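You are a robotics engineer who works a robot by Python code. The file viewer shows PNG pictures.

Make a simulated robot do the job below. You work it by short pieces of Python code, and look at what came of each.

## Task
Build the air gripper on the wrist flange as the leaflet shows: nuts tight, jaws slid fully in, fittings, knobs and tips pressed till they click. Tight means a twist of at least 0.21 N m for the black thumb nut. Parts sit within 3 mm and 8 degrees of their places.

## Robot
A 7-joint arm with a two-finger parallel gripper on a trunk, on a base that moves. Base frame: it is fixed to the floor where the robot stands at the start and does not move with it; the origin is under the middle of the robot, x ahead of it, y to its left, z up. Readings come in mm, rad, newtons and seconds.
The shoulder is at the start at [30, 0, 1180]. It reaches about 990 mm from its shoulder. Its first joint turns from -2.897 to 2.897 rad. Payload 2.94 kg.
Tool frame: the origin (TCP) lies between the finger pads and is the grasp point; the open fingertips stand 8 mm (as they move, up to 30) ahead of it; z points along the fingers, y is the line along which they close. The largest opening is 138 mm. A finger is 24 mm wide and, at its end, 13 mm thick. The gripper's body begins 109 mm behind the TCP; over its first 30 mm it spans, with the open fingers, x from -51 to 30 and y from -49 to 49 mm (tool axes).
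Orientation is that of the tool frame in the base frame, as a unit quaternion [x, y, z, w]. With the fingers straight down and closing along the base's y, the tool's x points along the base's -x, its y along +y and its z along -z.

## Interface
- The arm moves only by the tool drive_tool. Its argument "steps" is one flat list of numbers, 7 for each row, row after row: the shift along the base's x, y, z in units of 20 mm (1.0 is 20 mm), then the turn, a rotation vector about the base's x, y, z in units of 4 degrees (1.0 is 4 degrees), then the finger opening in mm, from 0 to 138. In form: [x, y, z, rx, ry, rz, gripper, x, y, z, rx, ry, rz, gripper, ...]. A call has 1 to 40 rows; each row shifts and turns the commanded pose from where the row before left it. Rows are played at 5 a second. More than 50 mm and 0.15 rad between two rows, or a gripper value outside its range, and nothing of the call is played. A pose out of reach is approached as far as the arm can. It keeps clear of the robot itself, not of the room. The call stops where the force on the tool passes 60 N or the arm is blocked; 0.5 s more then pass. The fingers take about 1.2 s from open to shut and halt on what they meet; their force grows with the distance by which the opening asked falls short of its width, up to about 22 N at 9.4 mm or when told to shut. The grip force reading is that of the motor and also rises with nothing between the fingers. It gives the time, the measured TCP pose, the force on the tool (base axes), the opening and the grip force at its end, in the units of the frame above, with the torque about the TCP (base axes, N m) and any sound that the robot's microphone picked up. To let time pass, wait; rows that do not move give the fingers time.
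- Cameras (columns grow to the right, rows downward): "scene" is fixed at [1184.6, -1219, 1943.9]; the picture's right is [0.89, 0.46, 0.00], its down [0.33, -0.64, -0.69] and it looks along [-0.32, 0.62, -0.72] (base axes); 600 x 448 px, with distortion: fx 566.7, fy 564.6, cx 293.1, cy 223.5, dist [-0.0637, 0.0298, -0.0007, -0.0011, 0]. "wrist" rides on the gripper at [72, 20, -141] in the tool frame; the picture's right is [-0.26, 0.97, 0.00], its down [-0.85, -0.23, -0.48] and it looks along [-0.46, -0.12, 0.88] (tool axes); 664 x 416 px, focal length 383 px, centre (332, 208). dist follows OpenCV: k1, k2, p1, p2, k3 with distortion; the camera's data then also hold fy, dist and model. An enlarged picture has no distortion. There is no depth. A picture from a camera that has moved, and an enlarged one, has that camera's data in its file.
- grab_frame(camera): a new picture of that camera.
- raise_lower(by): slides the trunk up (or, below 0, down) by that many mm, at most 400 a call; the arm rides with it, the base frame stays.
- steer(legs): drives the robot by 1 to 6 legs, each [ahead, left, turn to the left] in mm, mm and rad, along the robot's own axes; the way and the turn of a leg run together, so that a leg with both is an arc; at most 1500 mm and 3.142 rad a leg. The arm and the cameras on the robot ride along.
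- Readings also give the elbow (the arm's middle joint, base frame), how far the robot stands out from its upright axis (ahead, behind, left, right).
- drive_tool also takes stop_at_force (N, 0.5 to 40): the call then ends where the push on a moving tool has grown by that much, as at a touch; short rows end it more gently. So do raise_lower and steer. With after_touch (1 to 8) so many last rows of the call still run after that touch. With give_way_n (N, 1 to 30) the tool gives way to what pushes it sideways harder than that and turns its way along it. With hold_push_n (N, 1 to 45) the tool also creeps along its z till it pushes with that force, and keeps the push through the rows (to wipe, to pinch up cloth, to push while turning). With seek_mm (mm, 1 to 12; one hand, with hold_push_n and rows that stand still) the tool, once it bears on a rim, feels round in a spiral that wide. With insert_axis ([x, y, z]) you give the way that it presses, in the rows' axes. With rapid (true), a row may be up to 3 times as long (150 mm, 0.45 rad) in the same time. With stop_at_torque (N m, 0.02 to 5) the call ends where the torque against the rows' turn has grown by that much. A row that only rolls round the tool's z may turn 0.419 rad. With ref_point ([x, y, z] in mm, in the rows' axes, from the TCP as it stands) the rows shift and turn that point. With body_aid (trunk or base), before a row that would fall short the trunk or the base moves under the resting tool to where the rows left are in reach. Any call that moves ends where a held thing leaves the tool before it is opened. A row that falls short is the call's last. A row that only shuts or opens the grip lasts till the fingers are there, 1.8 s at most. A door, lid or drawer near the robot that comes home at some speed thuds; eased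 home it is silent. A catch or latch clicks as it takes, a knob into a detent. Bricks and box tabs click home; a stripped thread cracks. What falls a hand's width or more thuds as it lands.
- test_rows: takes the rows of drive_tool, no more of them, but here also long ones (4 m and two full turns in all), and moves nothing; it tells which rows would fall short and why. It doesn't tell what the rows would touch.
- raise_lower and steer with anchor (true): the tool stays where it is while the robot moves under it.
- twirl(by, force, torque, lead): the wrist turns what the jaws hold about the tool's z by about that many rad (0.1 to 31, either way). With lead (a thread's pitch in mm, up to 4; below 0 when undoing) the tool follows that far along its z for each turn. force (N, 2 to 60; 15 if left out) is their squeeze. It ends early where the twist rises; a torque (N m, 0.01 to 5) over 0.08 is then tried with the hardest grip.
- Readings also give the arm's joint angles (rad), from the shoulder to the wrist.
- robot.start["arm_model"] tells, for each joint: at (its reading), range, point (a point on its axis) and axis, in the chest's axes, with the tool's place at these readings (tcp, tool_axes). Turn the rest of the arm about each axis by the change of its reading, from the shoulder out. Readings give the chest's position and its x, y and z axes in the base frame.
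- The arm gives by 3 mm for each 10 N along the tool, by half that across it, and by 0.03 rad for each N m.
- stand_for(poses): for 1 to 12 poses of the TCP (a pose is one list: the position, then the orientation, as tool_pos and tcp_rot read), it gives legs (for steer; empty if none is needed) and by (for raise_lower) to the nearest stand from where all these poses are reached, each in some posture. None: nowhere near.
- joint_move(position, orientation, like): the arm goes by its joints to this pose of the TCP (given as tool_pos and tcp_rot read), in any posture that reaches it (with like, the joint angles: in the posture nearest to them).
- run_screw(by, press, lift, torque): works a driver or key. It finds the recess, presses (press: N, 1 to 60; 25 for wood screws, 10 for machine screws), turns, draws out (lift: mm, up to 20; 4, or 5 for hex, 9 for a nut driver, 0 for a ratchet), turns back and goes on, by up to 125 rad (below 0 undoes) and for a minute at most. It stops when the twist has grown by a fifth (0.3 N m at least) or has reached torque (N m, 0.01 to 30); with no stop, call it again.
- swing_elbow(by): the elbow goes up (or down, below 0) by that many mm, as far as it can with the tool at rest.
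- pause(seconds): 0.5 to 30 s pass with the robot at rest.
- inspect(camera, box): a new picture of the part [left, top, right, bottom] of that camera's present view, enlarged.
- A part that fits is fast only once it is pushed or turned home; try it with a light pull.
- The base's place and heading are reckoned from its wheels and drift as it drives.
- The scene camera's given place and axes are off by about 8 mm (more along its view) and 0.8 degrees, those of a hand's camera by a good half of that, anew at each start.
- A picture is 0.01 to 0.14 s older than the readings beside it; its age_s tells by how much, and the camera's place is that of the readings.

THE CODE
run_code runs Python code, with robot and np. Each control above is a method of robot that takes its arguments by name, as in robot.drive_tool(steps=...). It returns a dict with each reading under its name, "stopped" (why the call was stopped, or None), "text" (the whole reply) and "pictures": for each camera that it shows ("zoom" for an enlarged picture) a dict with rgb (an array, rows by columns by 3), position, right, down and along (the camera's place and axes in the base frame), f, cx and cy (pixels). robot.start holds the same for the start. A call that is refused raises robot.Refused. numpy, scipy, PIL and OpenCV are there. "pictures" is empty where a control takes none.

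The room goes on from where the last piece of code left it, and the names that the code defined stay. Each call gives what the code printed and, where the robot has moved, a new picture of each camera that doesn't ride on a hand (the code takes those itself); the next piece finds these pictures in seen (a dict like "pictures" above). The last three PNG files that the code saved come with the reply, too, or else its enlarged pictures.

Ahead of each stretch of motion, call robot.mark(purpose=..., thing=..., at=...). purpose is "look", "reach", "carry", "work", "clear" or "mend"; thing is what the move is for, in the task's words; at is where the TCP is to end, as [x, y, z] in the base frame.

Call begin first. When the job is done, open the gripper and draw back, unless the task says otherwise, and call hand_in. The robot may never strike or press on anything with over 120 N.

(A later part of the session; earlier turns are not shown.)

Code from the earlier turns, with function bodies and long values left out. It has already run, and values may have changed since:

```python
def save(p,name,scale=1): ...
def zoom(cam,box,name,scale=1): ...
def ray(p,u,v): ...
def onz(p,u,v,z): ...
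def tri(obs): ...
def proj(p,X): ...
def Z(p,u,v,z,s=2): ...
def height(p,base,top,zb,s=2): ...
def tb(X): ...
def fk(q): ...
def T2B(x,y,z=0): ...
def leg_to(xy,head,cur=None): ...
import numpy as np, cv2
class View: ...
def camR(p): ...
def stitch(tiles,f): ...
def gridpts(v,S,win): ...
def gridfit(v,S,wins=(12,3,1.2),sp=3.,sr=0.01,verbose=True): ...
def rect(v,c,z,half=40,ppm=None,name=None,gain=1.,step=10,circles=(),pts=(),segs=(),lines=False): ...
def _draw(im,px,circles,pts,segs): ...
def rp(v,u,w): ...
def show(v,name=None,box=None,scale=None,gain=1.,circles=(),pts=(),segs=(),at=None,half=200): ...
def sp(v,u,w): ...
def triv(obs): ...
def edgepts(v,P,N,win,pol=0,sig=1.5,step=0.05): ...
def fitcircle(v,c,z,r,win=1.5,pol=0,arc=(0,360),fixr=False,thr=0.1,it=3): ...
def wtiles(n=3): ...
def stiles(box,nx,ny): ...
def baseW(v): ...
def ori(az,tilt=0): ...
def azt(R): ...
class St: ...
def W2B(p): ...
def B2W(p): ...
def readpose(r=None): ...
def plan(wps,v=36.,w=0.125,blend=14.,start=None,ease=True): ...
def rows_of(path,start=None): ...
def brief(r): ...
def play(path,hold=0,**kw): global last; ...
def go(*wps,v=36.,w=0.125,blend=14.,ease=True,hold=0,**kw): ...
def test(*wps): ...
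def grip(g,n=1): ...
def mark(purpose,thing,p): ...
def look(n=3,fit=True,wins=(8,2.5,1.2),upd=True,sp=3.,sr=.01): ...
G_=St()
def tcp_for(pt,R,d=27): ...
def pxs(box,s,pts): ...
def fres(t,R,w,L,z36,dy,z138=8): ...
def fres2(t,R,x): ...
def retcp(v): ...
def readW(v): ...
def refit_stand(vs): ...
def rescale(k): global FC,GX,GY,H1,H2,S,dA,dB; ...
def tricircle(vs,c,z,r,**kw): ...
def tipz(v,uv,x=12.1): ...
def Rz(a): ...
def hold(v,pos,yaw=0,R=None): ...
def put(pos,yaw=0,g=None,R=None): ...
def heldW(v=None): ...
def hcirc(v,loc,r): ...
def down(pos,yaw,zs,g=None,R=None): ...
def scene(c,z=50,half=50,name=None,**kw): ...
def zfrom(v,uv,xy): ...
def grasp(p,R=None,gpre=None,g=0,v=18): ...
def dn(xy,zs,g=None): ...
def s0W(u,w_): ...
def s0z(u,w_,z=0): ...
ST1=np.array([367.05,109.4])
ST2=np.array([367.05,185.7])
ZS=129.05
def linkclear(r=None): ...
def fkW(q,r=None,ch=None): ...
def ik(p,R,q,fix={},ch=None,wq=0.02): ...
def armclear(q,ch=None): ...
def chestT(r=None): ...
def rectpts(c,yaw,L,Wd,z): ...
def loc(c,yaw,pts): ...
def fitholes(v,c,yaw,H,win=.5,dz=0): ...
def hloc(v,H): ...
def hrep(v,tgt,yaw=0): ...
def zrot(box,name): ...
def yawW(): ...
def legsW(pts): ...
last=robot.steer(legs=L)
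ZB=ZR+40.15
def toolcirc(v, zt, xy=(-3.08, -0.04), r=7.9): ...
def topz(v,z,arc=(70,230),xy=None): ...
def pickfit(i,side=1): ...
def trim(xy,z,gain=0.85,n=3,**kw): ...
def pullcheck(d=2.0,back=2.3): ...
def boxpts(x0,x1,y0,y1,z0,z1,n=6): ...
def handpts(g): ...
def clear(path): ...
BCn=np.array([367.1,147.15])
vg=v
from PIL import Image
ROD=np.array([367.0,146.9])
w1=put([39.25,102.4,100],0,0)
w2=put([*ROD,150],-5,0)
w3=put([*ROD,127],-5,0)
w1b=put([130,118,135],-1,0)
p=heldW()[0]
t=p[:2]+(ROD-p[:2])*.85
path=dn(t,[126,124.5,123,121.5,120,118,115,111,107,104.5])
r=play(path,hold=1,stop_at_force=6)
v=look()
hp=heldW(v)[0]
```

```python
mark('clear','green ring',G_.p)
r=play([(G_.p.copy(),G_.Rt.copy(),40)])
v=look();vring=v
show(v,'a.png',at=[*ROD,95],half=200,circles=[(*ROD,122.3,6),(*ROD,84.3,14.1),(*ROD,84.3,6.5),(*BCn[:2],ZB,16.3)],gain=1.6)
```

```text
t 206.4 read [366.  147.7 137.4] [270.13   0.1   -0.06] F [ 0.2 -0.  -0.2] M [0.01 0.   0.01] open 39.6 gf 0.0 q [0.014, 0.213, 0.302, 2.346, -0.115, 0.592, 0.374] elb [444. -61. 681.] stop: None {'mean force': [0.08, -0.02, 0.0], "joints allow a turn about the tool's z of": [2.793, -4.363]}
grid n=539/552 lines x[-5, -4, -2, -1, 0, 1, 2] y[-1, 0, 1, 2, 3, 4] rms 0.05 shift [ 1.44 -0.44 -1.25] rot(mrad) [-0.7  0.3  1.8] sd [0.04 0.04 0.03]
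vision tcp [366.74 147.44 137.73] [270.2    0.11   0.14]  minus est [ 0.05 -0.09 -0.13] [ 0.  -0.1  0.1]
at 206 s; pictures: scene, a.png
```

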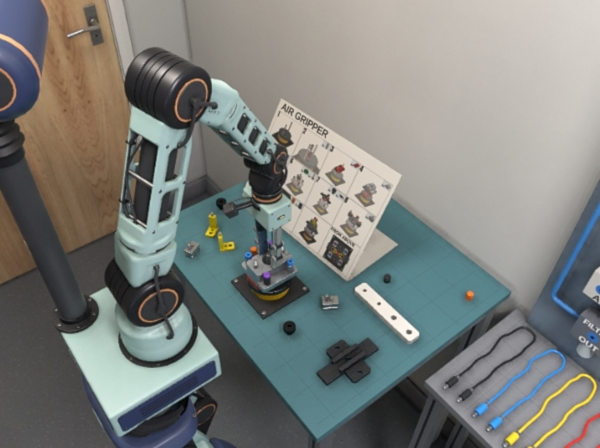

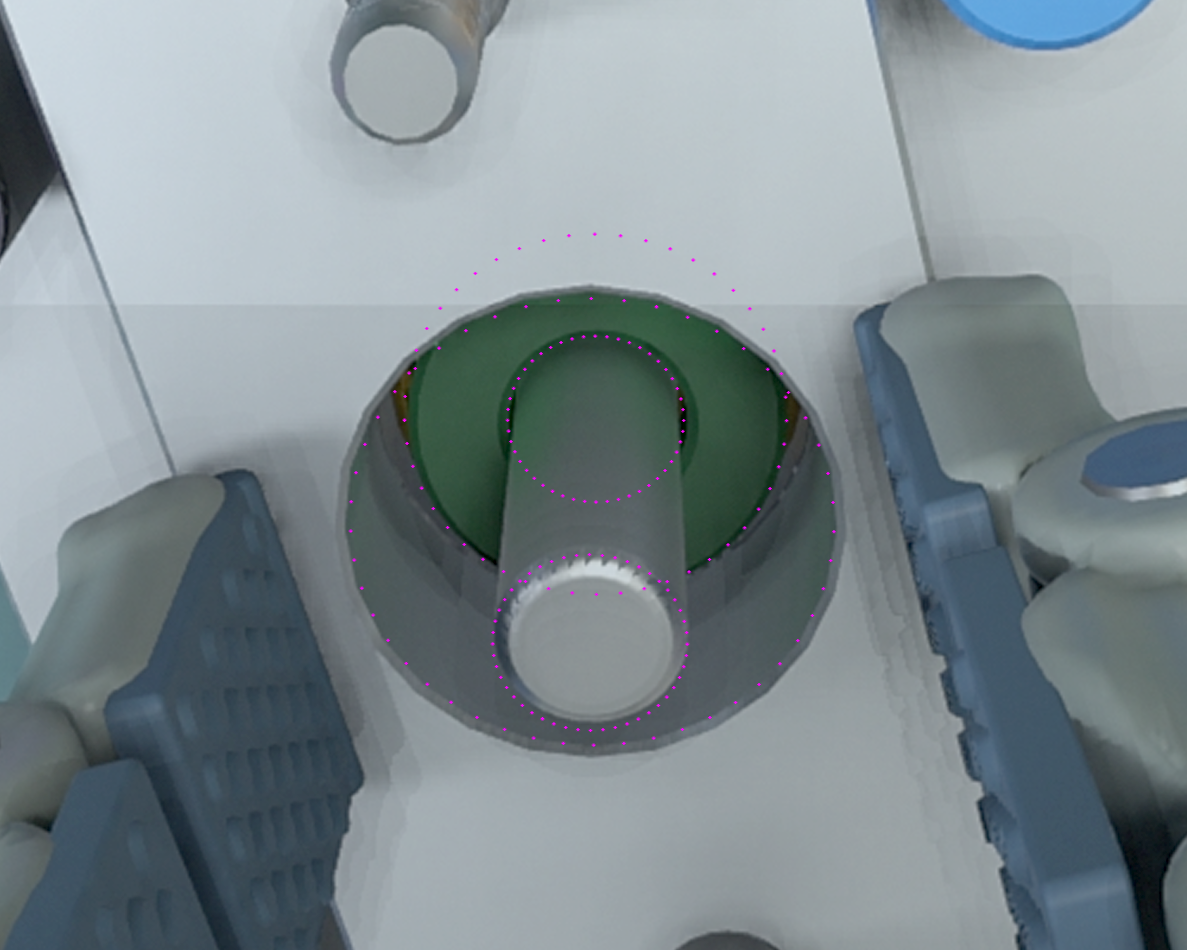

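```python
vs=scene([638,163],10,95,'a.png',gain=2.0)
for n in ['vF','vF2','vq','vb','va','ve','vr','vr2','vst','V2']:
    vv=globals()[n];print(n,vv.t.round(),vv.proj(np.array([638,163,10.])).round(), getattr(vv,'img',getattr(vv,'rgb',None)).shape if hasattr(vv,'img') or hasattr(vv,'rgb') else vv.__dict__.keys())
rect(vs,[638,163],8,half=95,name='b.png',gain=2.0)
```

```text
vF [608. -20. 457.] [1076.  484.] (1248, 1992, 3)
vF2 [597. 127. 457.] [917. 139.] (1248, 1992, 3)
vq [151. 223. 457.] [ 959. 1011.] (1248, 1992, 3)
vb [435. 155. 205.] [1386.  548.] (1248, 1992, 3)
va [254. 118. 342.] [1462.  775.] (1248, 1992, 3)
ve [481. 184. 211.] [ 2504. -4068.] (1248, 1992, 3)
vr [ 87. 518. 471.] [ 516. 1114.] (1248, 1992, 3)
vr2 [ 56. 569. 251.] [ 214. 1582.] (1248, 1992, 3)
vst [235.  94. 251.] [604. 849.] (1248, 1992, 3)
V2 [-108.  -14.  451.] [1574. 1231.] (1248, 1992, 3)
at 206 s; pictures: a.png, b.png
```

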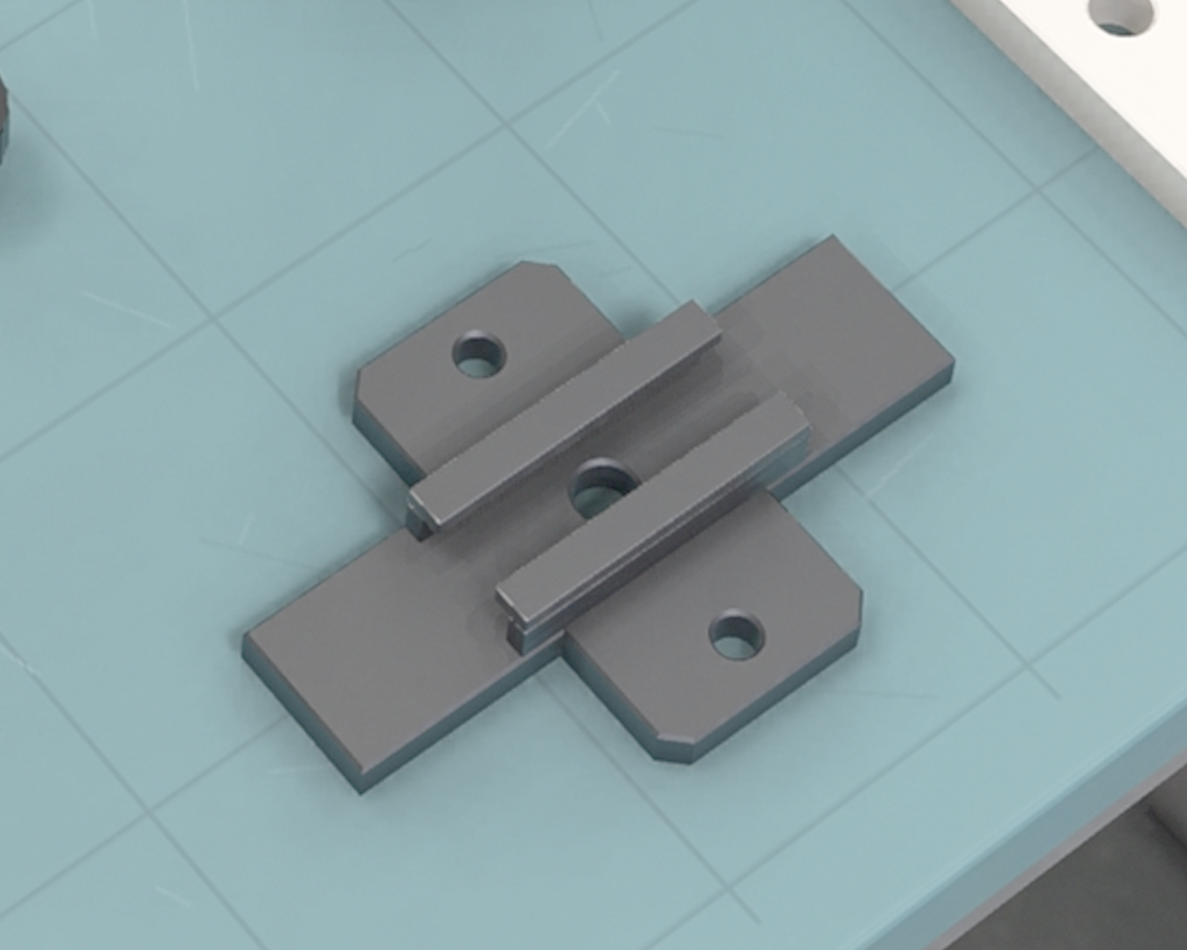

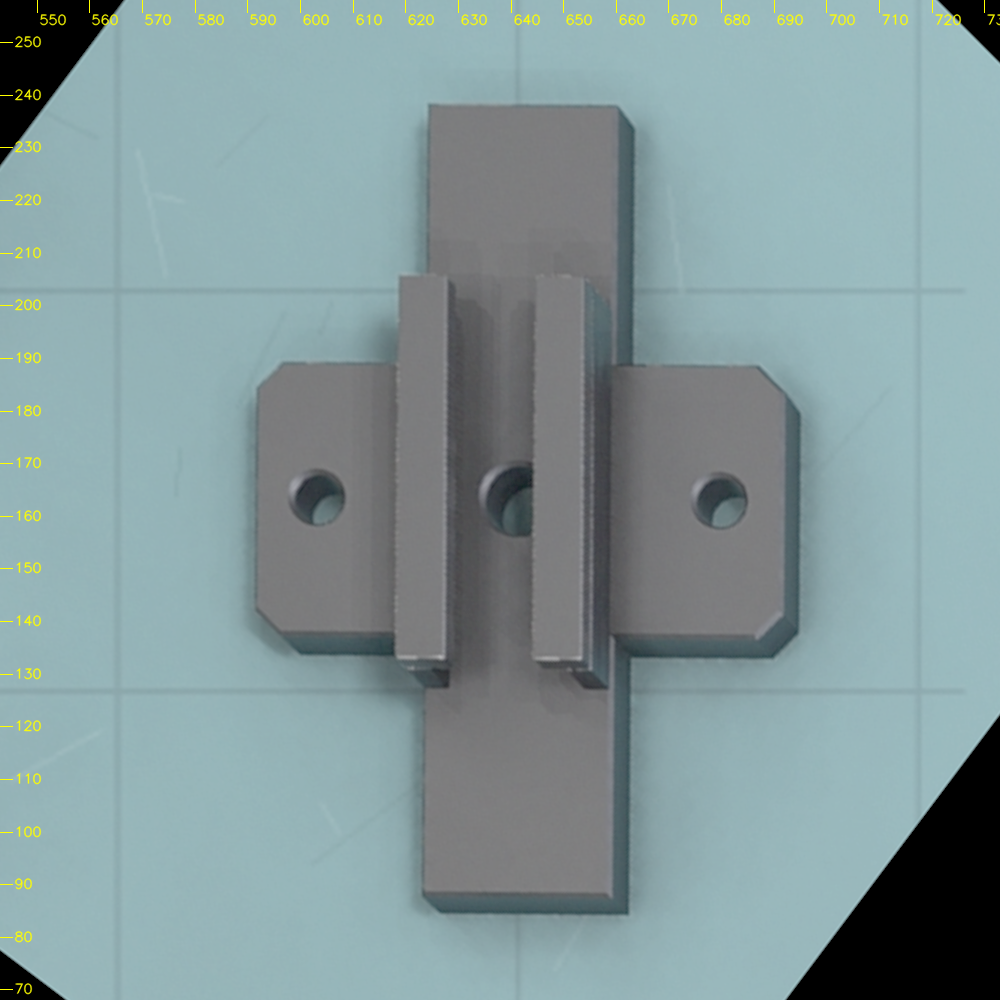

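```python
CV=np.array([641.4,163.2])
R=ori(269.6)
p0=G_.p.copy()
path=plan([(p0+[0,0,50],G_.Rt.copy(),40),(np.array([470,152,190.]),R,70),(np.array([*CV,110]),R,112),(np.array([*CV,58]),R,112)],blend=35)
clear(path)
mark('reach','cover',path[-1][0])
r=play(path,hold=1)
v=look();vc=v
show(v,'a.png',gain=1.5)
rect(v,CV,8,half=85,name='b.png',gain=2.2)
```

```text
min leaflet 171 (row 13 of 14) wall 419
t 209.5 read [643.7 164.6  57.8] [269.46   0.16   0.03] F [-0.5  0.3 -0.6] M [0.04 0.02 0.02] open 111.7 gf 0.0 q [0.55, 0.51, 0.042, 2.197, -0.049, 0.433, -0.461] elb [562.   3. 630.] stop: None {"joints allow a turn about the tool's z of": [4.538, -3.491]}
grid n=328/332 lines x[-1, 0, 1, 2] y[0, 1, 2, 3, 4] rms 0.07 shift [ 1.38 -1.4   0.24] rot(mrad) [-0.8  2.1  0.9] sd [0.07 0.04 0.04]
vision tcp [643.45 164.11  57.99] [269.56   0.08   0.12]  minus est [ 2.05  0.91 -0.01] [ 1.4  2.  -0.7]
at 210 s; pictures: scene, a.png, b.png
```

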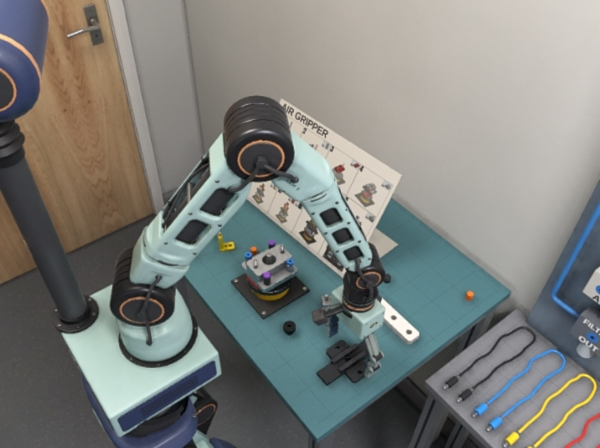

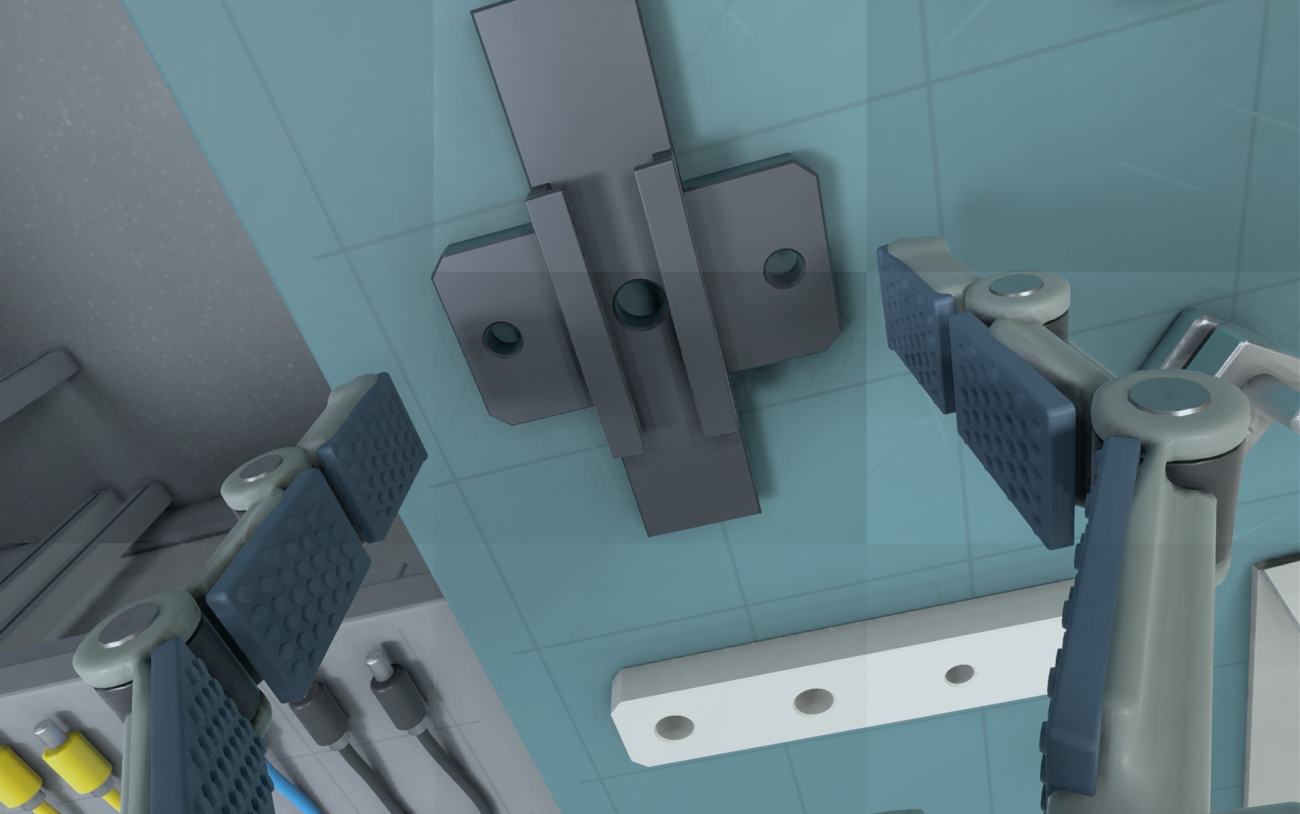

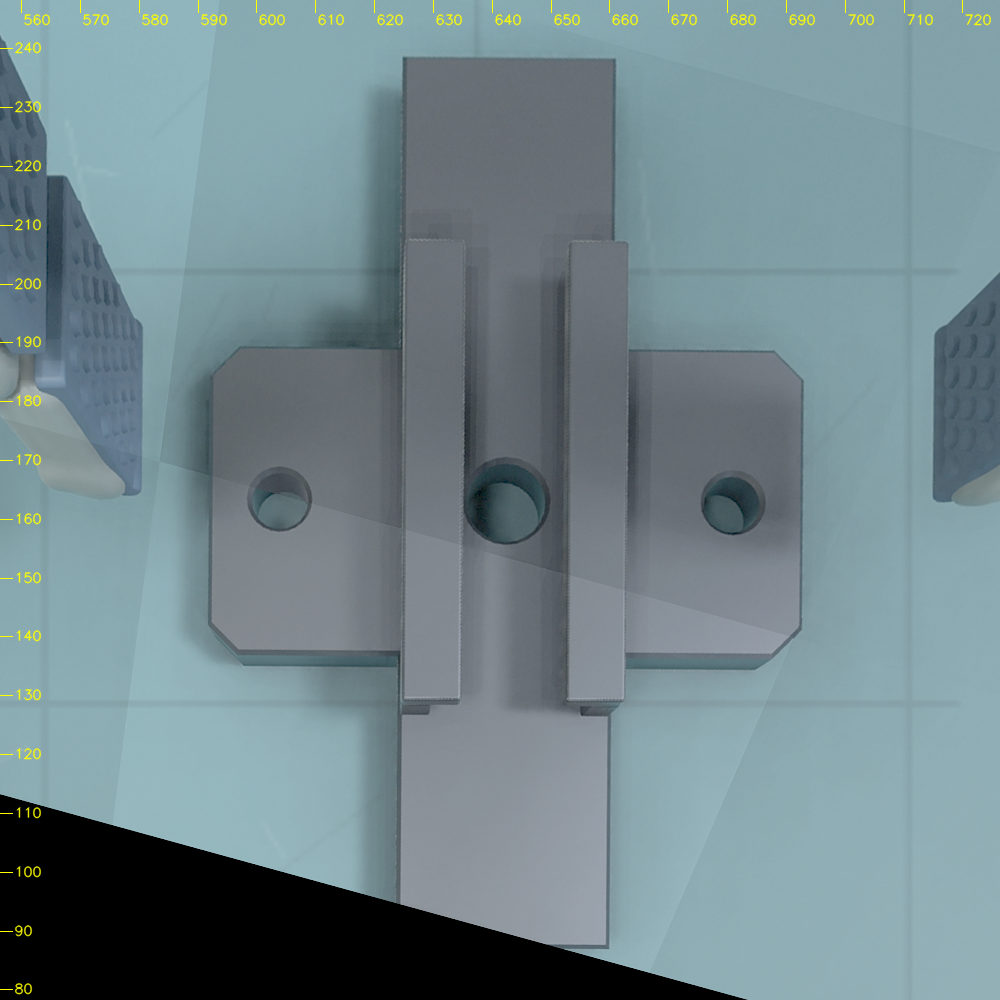

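```python
h1=tricircle([vc,vs],[603.5,163.4],9,5.4,win=.7)
h2=tricircle([vc,vs],[680.3,162.8],9,5.4,win=.7)
print(np.linalg.norm((h1-h2)[:2]))
for z in (8,9,10):
    a=fitcircle(vc,h1,z,5.4,win=.8);b=fitcircle(vc,h2,z,5.4,win=.8);c=fitcircle(vc,(h1+h2)/2,z,7.2,win=.6)
    print(z,a,b,c,np.linalg.norm(a[0][:2]-b[0][:2]))
show(vc,'a.png',at=[642,163,10],half=380,gain=2.2)
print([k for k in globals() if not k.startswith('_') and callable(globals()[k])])
```

```text
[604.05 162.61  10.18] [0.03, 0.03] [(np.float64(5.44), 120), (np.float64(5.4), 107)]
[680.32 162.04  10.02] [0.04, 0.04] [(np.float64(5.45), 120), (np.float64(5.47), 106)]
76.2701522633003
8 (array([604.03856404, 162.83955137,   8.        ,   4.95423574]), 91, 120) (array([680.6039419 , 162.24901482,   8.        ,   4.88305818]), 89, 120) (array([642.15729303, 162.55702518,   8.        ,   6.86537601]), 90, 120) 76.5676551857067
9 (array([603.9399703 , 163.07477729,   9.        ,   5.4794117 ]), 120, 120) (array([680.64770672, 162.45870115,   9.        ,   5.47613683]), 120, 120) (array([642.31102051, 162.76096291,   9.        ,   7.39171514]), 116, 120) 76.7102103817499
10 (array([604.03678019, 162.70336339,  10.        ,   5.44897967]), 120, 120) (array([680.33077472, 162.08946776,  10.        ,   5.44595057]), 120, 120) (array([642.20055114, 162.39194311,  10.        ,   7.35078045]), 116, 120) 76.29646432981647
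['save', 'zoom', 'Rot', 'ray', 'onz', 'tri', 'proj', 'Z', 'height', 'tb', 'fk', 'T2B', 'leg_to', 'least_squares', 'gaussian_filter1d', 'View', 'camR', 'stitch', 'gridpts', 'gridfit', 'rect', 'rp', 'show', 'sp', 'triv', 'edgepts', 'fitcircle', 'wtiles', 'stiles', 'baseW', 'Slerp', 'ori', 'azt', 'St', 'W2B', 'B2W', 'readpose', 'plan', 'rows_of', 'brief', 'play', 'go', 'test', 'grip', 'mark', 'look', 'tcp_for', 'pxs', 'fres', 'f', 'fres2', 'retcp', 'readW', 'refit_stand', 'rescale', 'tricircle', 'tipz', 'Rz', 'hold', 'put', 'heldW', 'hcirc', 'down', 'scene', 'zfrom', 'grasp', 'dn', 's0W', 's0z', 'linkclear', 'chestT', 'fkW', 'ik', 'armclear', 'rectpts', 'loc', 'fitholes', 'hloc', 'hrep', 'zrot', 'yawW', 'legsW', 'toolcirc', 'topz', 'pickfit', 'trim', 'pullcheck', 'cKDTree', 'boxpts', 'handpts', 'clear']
at 210 s; pictures: a.png
```

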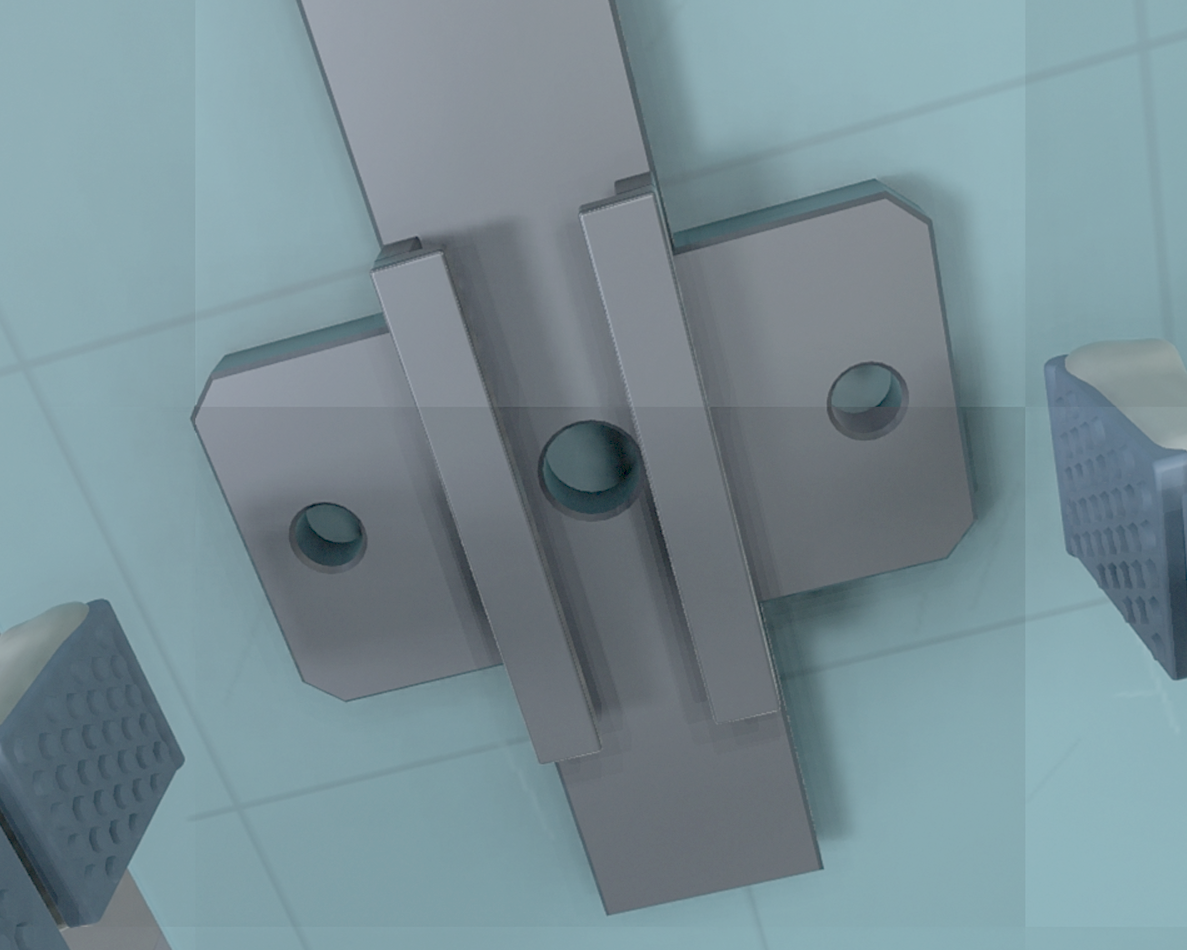

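```python
CV=np.array([642.19,162.38]);HC=[(-38.15,0,10.05,5.45),(38.15,0,10.05,5.45),(0,0,10.05,7.35)]
mark('reach','cover',[*CV,26.6])
r=grasp(np.array([CV[0]+.1,CV[1]+.1,26.6]),R=ori(269.55),gpre=110)
v=look();vcg=v
s=fitholes(v,CV,-.45,HC,win=.8)
show(v,'a.png',at=[642,163,10],half=560,gain=2.0,circles=loc(s[:2],s[2],HC))
```

```text
t 211.8 read [641.2 162.7  26.8] [269.62  -0.31  -0.48] F [ 0.8 -0.2  0. ] M [ 0.13  0.05 -0.03] open 100.1 gf 22.2 q [0.524, 0.592, 0.023, 2.196, -0.063, 0.354, -0.438] elb [566.  28. 614.] stop: None {'mean force': [0.06, -0.11, 0.17], "joints allow a turn about the tool's z of": [4.538, -3.491]}
grid n=233/242 lines x[-1, 0, 1, 2] y[0, 1, 2, 3] rms 0.05 shift [ 0.39 -0.92 -0.92] rot(mrad) [0.1 1.6 1.5] sd [0.06 0.04 0.06]
vision tcp [641.73 162.8   26.44] [269.56  -0.2   -0.33]  minus est [-0.56  0.32 -0.16] [-3.5 -5.7  0.2]
3 [642.   162.33  -0.45] 0.02
at 212 s; pictures: scene, a.png
```

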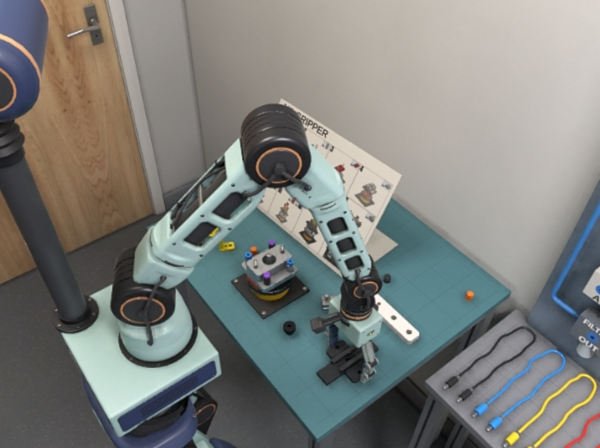

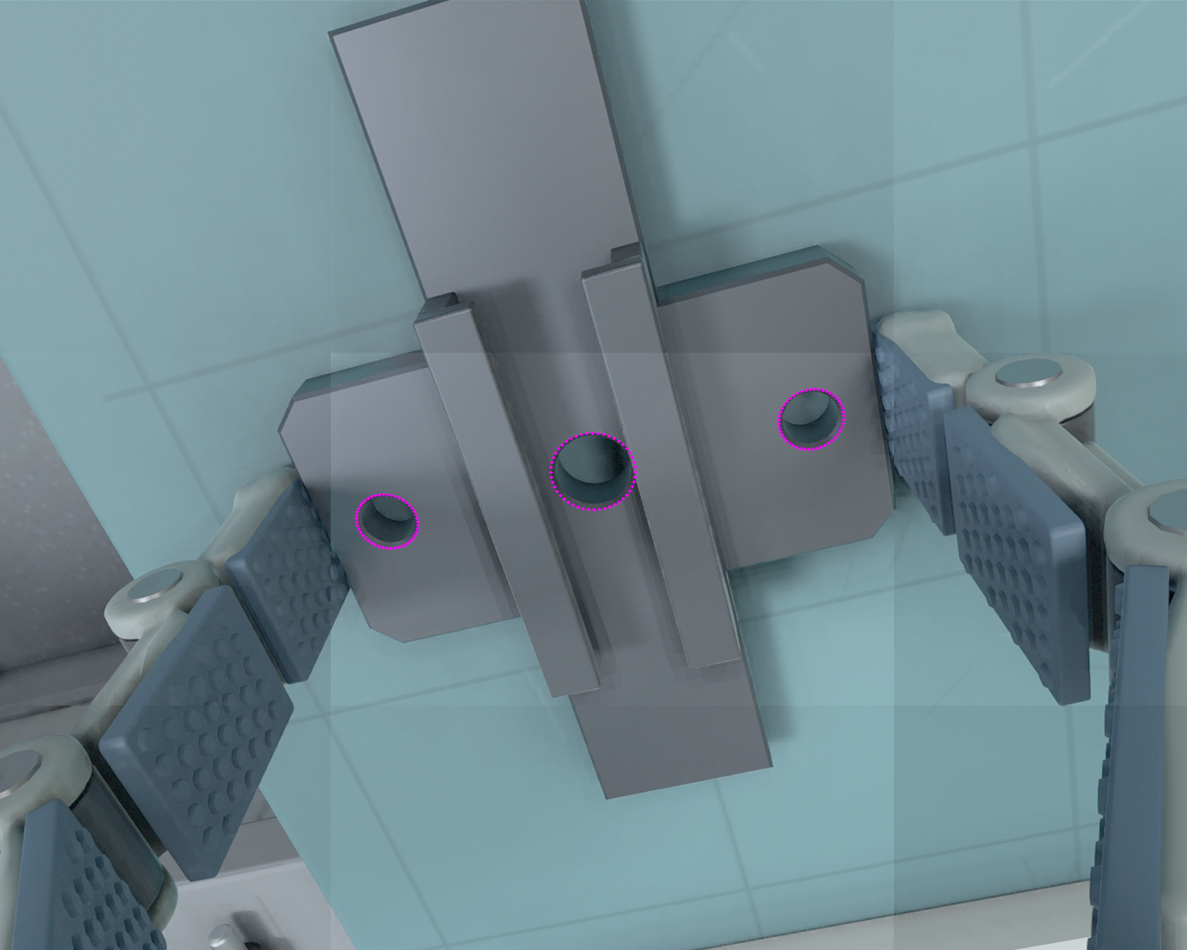

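```python
hold(vcg,[s[0],s[1],0],s[2])
CC=np.array([367.05,147.4])
path=plan([put([642,162.3,70],0,0),put([540,155,152],35,0),put([*CC,156],90,0),put([*CC,134],90,0)],blend=30)
clear(path)
mark('carry','cover',path[-1][0])
r=play(path,hold=2)
v=look();hrep(v,[*CC,134],90)
hp,hR=heldW(v)
s=fitholes(v,hp,90,[(h[0],h[1],h[2]+hp[2],h[3]) for h in HC],win=.8)
show(v,'a.png',at=[*CC,140],half=560,gain=1.8,circles=hloc(v,HC)+[(*ST1[:2],ZS,3.8),(*ST2[:2],ZS,3.8)])
```

```text
held at [ 0.37 -0.11 26.44]
min leaflet 182 (row 18 of 19) wall 407
t 216.1 read [366.2 146.8 160.8] [359.86  -0.13  -0.5 ] F [-0.9  1.  -2.7] M [ 0.01 -0.01  0.  ] open 100.1 gf 21.8 q [0.201, 0.159, 0.503, 2.337, -0.129, 0.661, -1.169] elb [453. -83. 687.] stop: None {'mean force': [0.36, 0.56, -2.89], "joints allow a turn about the tool's z of": [4.363, -2.793]}
grid n=386/401 lines x[-7, -6, -5, -4, -3, -2, -1] y[-1, 0, 1, 2] rms 0.07 shift [-0.75 -0.76 -0.65] rot(mrad) [-0.4  0.3  0.6] sd [0.04 0.07 0.05]
vision tcp [366.06 145.93 160.8 ] [359.93  -0.04  -0.32]  minus est [-0.53 -1.2   0.36] [-0.1  2.7 -1.3]
held - target [-0.6  -1.21  0.36] rot deg [-0.01  0.16 -0.08]
3 [366.4  146.23  89.96] 0.06
at 216 s; pictures: scene, a.png
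```

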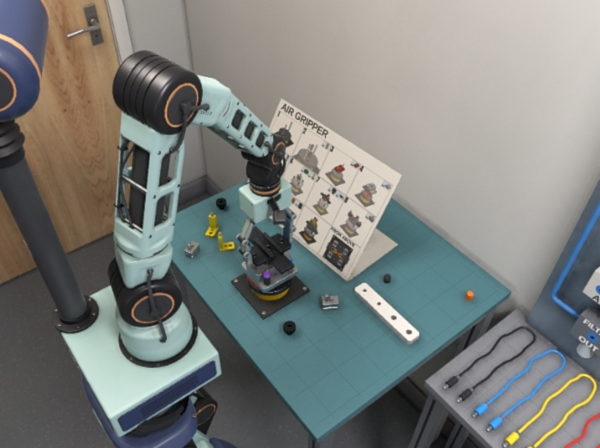

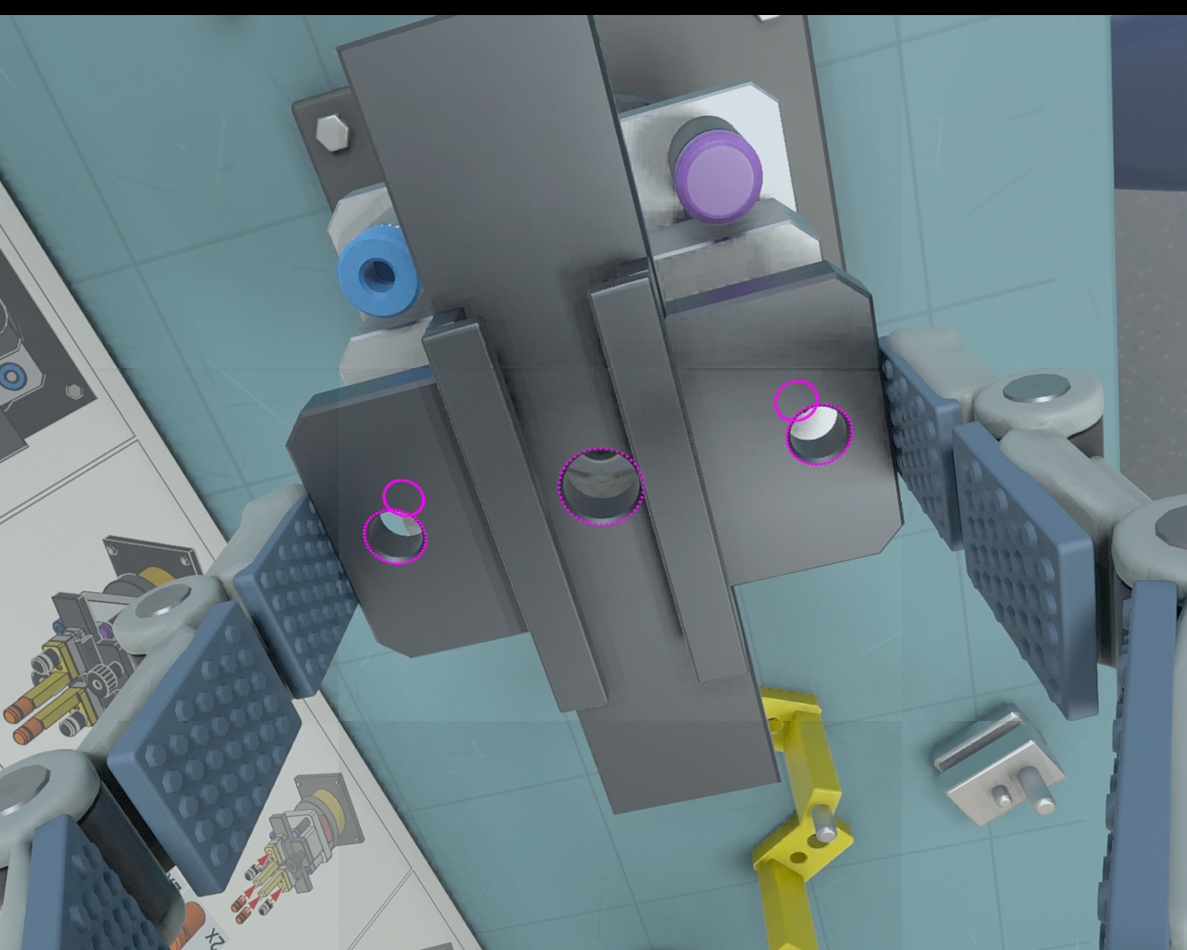

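```python
mark('carry','cover',put([*CC,ZB],90,0)[0])
r=trim(CC,130.6,gain=.85)
v=look();hrep(v,[*CC,130.6],90)
show(v,'a.png',at=[*CC,140],half=400,gain=1.8,circles=hloc(v,HC)+[(*ST1[:2],ZS,3.8),(*ST2[:2],ZS,3.8)])
```

```text
t 217.0 read [365.4 146.9 158.5] [359.86  -0.11  -0.61] F [ 0.2  0.2 -2.5] M [-0.02  0.    0.  ] open 100.1 gf 22.6 q [0.199, 0.169, 0.499, 2.337, -0.14, 0.653, -1.162] elb [452. -78. 684.] stop: None {"joints allow a turn about the tool's z of": [4.363, -2.793]}
grid n=400/404 lines x[-7, -6, -5, -4, -3, -2, -1] y[-1, 0, 1, 2] rms 0.06 shift [ 0.16 -0.45 -0.49] rot(mrad) [-1.8  0.1  0.9] sd [0.04 0.06 0.05]
vision tcp [366.59 147.29 157.68] [359.87  -0.03  -0.33]  minus est [0.01 0.33 0.64] [ 0.2  0.1 -1.2]
held - target [-0.08  0.15  0.64] rot deg [ 0.01  0.16 -0.14]
at 217 s; pictures: scene, a.png
```

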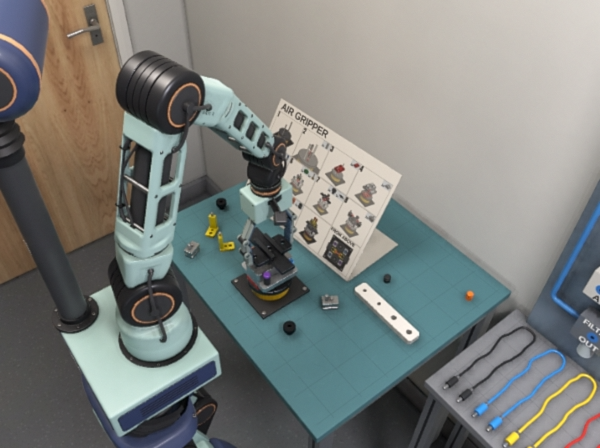

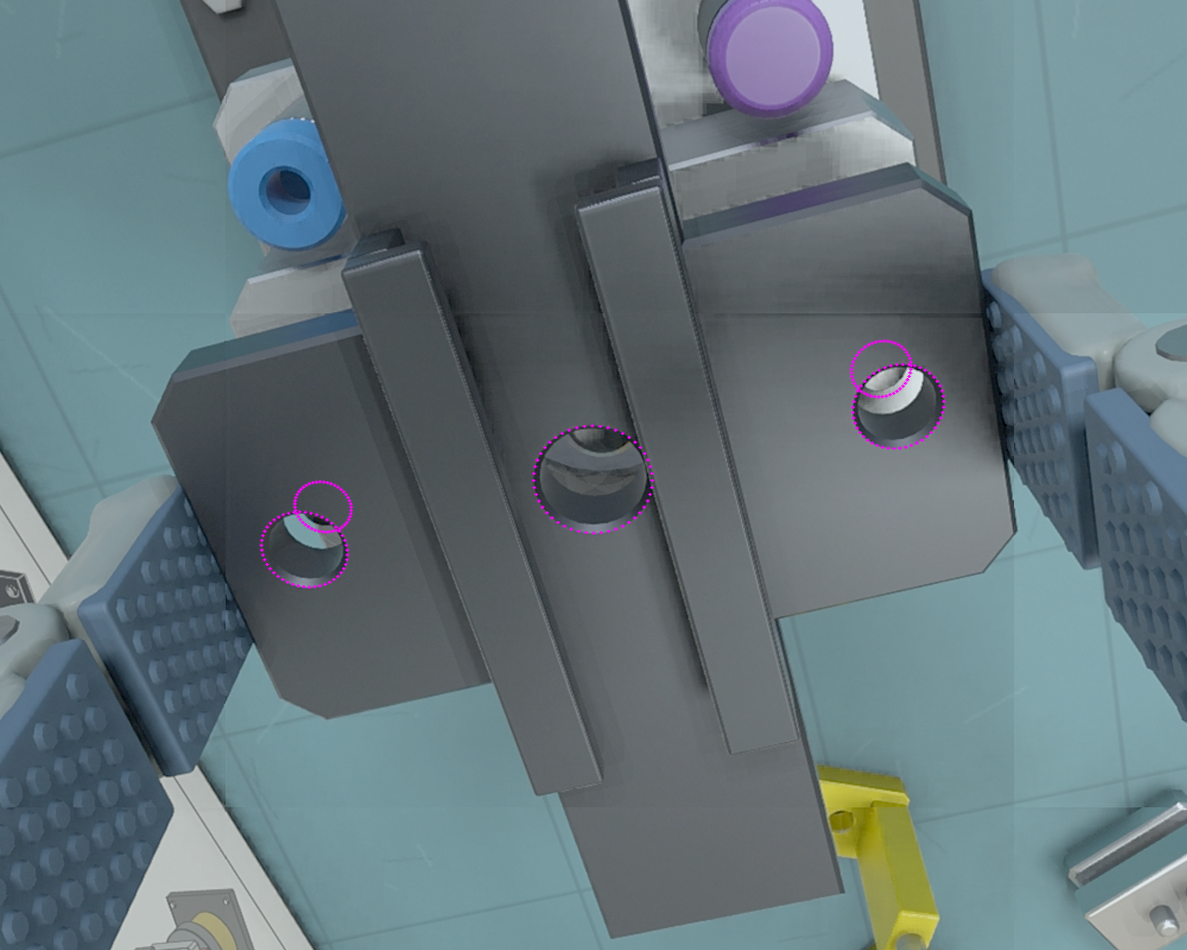

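```python
p=heldW()[0]
path=dn(p[:2],[129.5,128,126,124,122,120,117,113,109,106.5,105,104,103,102.3])
r=play(path,hold=1,stop_at_force=8)
v=look();hrep(v,[*CC,ZB],90)
show(v,'a.png',at=[*CC,115],half=500,gain=1.8,circles=hloc(v,HC)+[(*ST1[:2],ZS,3.8),(*ST2[:2],ZS,3.8)])
scene(CC,110,70,'b.png',gain=1.6)
```

```text
t 220.7 read [365.4 147.9 131. ] [359.86  -0.13  -0.5 ] F [ 0.4  0.7 -2.1] M [ 0.03 -0.02  0.01] open 100.1 gf 21.6 q [0.168, 0.241, 0.473, 2.356, -0.208, 0.571, -1.1] elb [457. -52. 678.] stop: stopped in row 15: the force on the tool changed by as much as was asked; the commanded pose now lies on the row's line, as far along as the tool got {"joints allow a turn about the tool's z of": [5.411, -2.793], 'stopped in row 15': "the force on the tool changed by as much as was asked; the commanded pose now lies on the row's line, as far along as the tool got"}
grid n=411/415 lines x[-7, -6, -5, -4, -3, -2, -1] y[-1, 0, 1, 2] rms 0.06 shift [ 0.67 -1.38 -0.69] rot(mrad) [-0.   0.6  0.6] sd [0.04 0.06 0.04]
vision tcp [366.6  147.43 130.95] [359.89  -0.05  -0.31]  minus est [ 1.23 -0.5  -0.04] [-3.3  1.5  0.6]
held - target [-0.06  0.29  0.27] rot deg [-0.02  0.15 -0.12]
at 221 s; pictures: scene, a.png, b.png
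```

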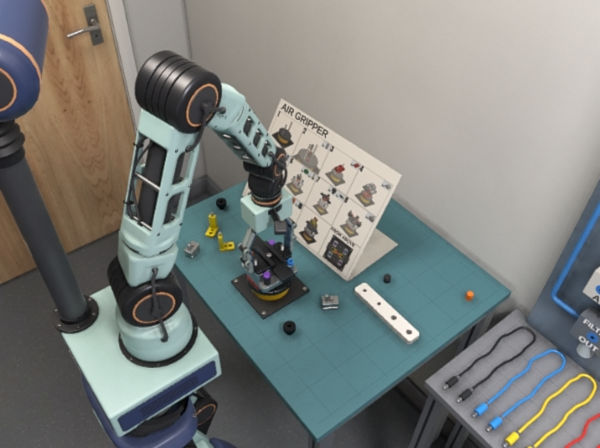

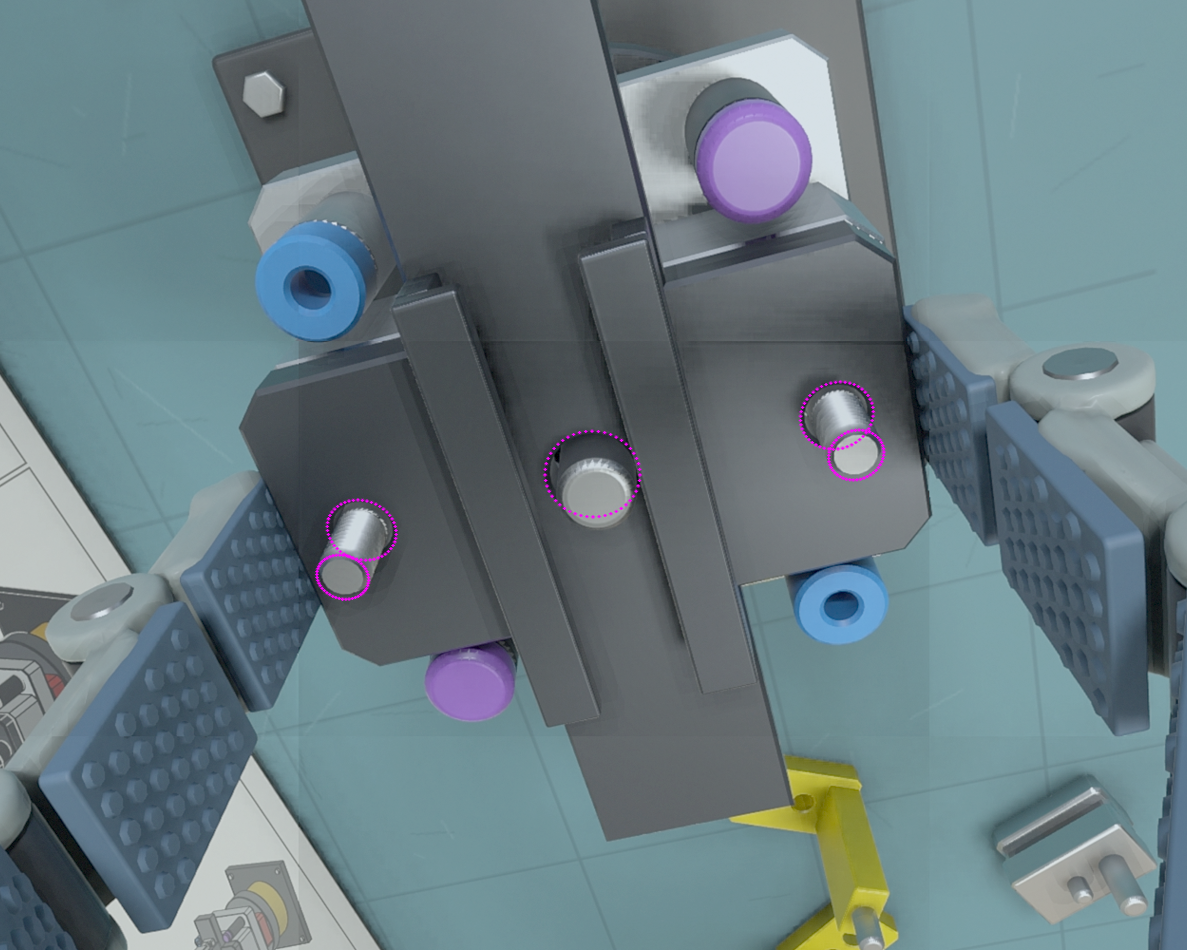

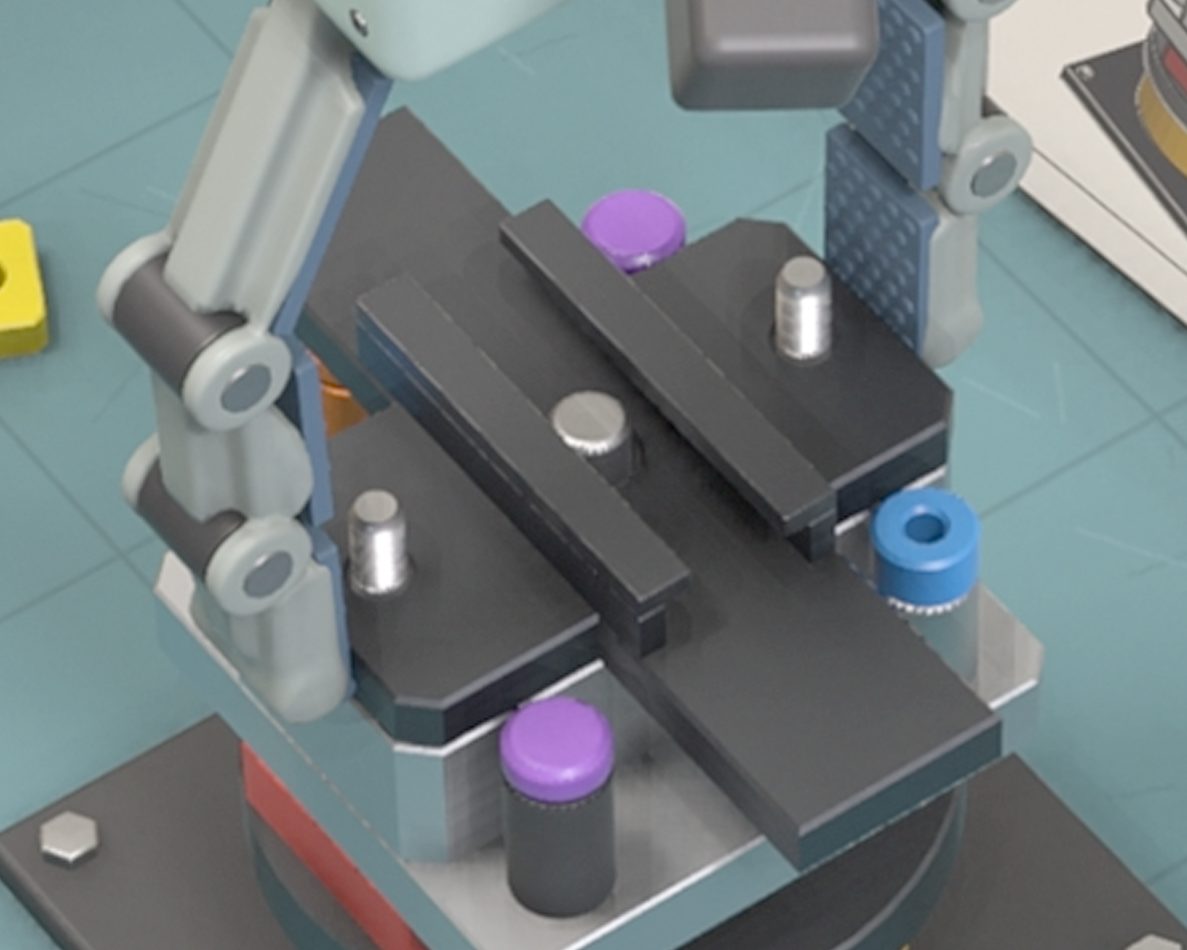

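```python
vcov=v
vs1=scene([502,105],14,30,'a.png',gain=2.5,circles=[(502.1,105.3,27,14.5),(502.1,105.3,0,8),(502.1,105.3,13,14.5)])
vs2=scene(CC,115,60)
for z in (124.5,):
    rect(vcov,CC,z,half=55,name='b.png',gain=2.0,step=5)
    rect(vs2,CC,z,half=55,name='c.png',gain=2.0,step=5)
```

```text
at 221 s; pictures: a.png, b.png, c.png
```

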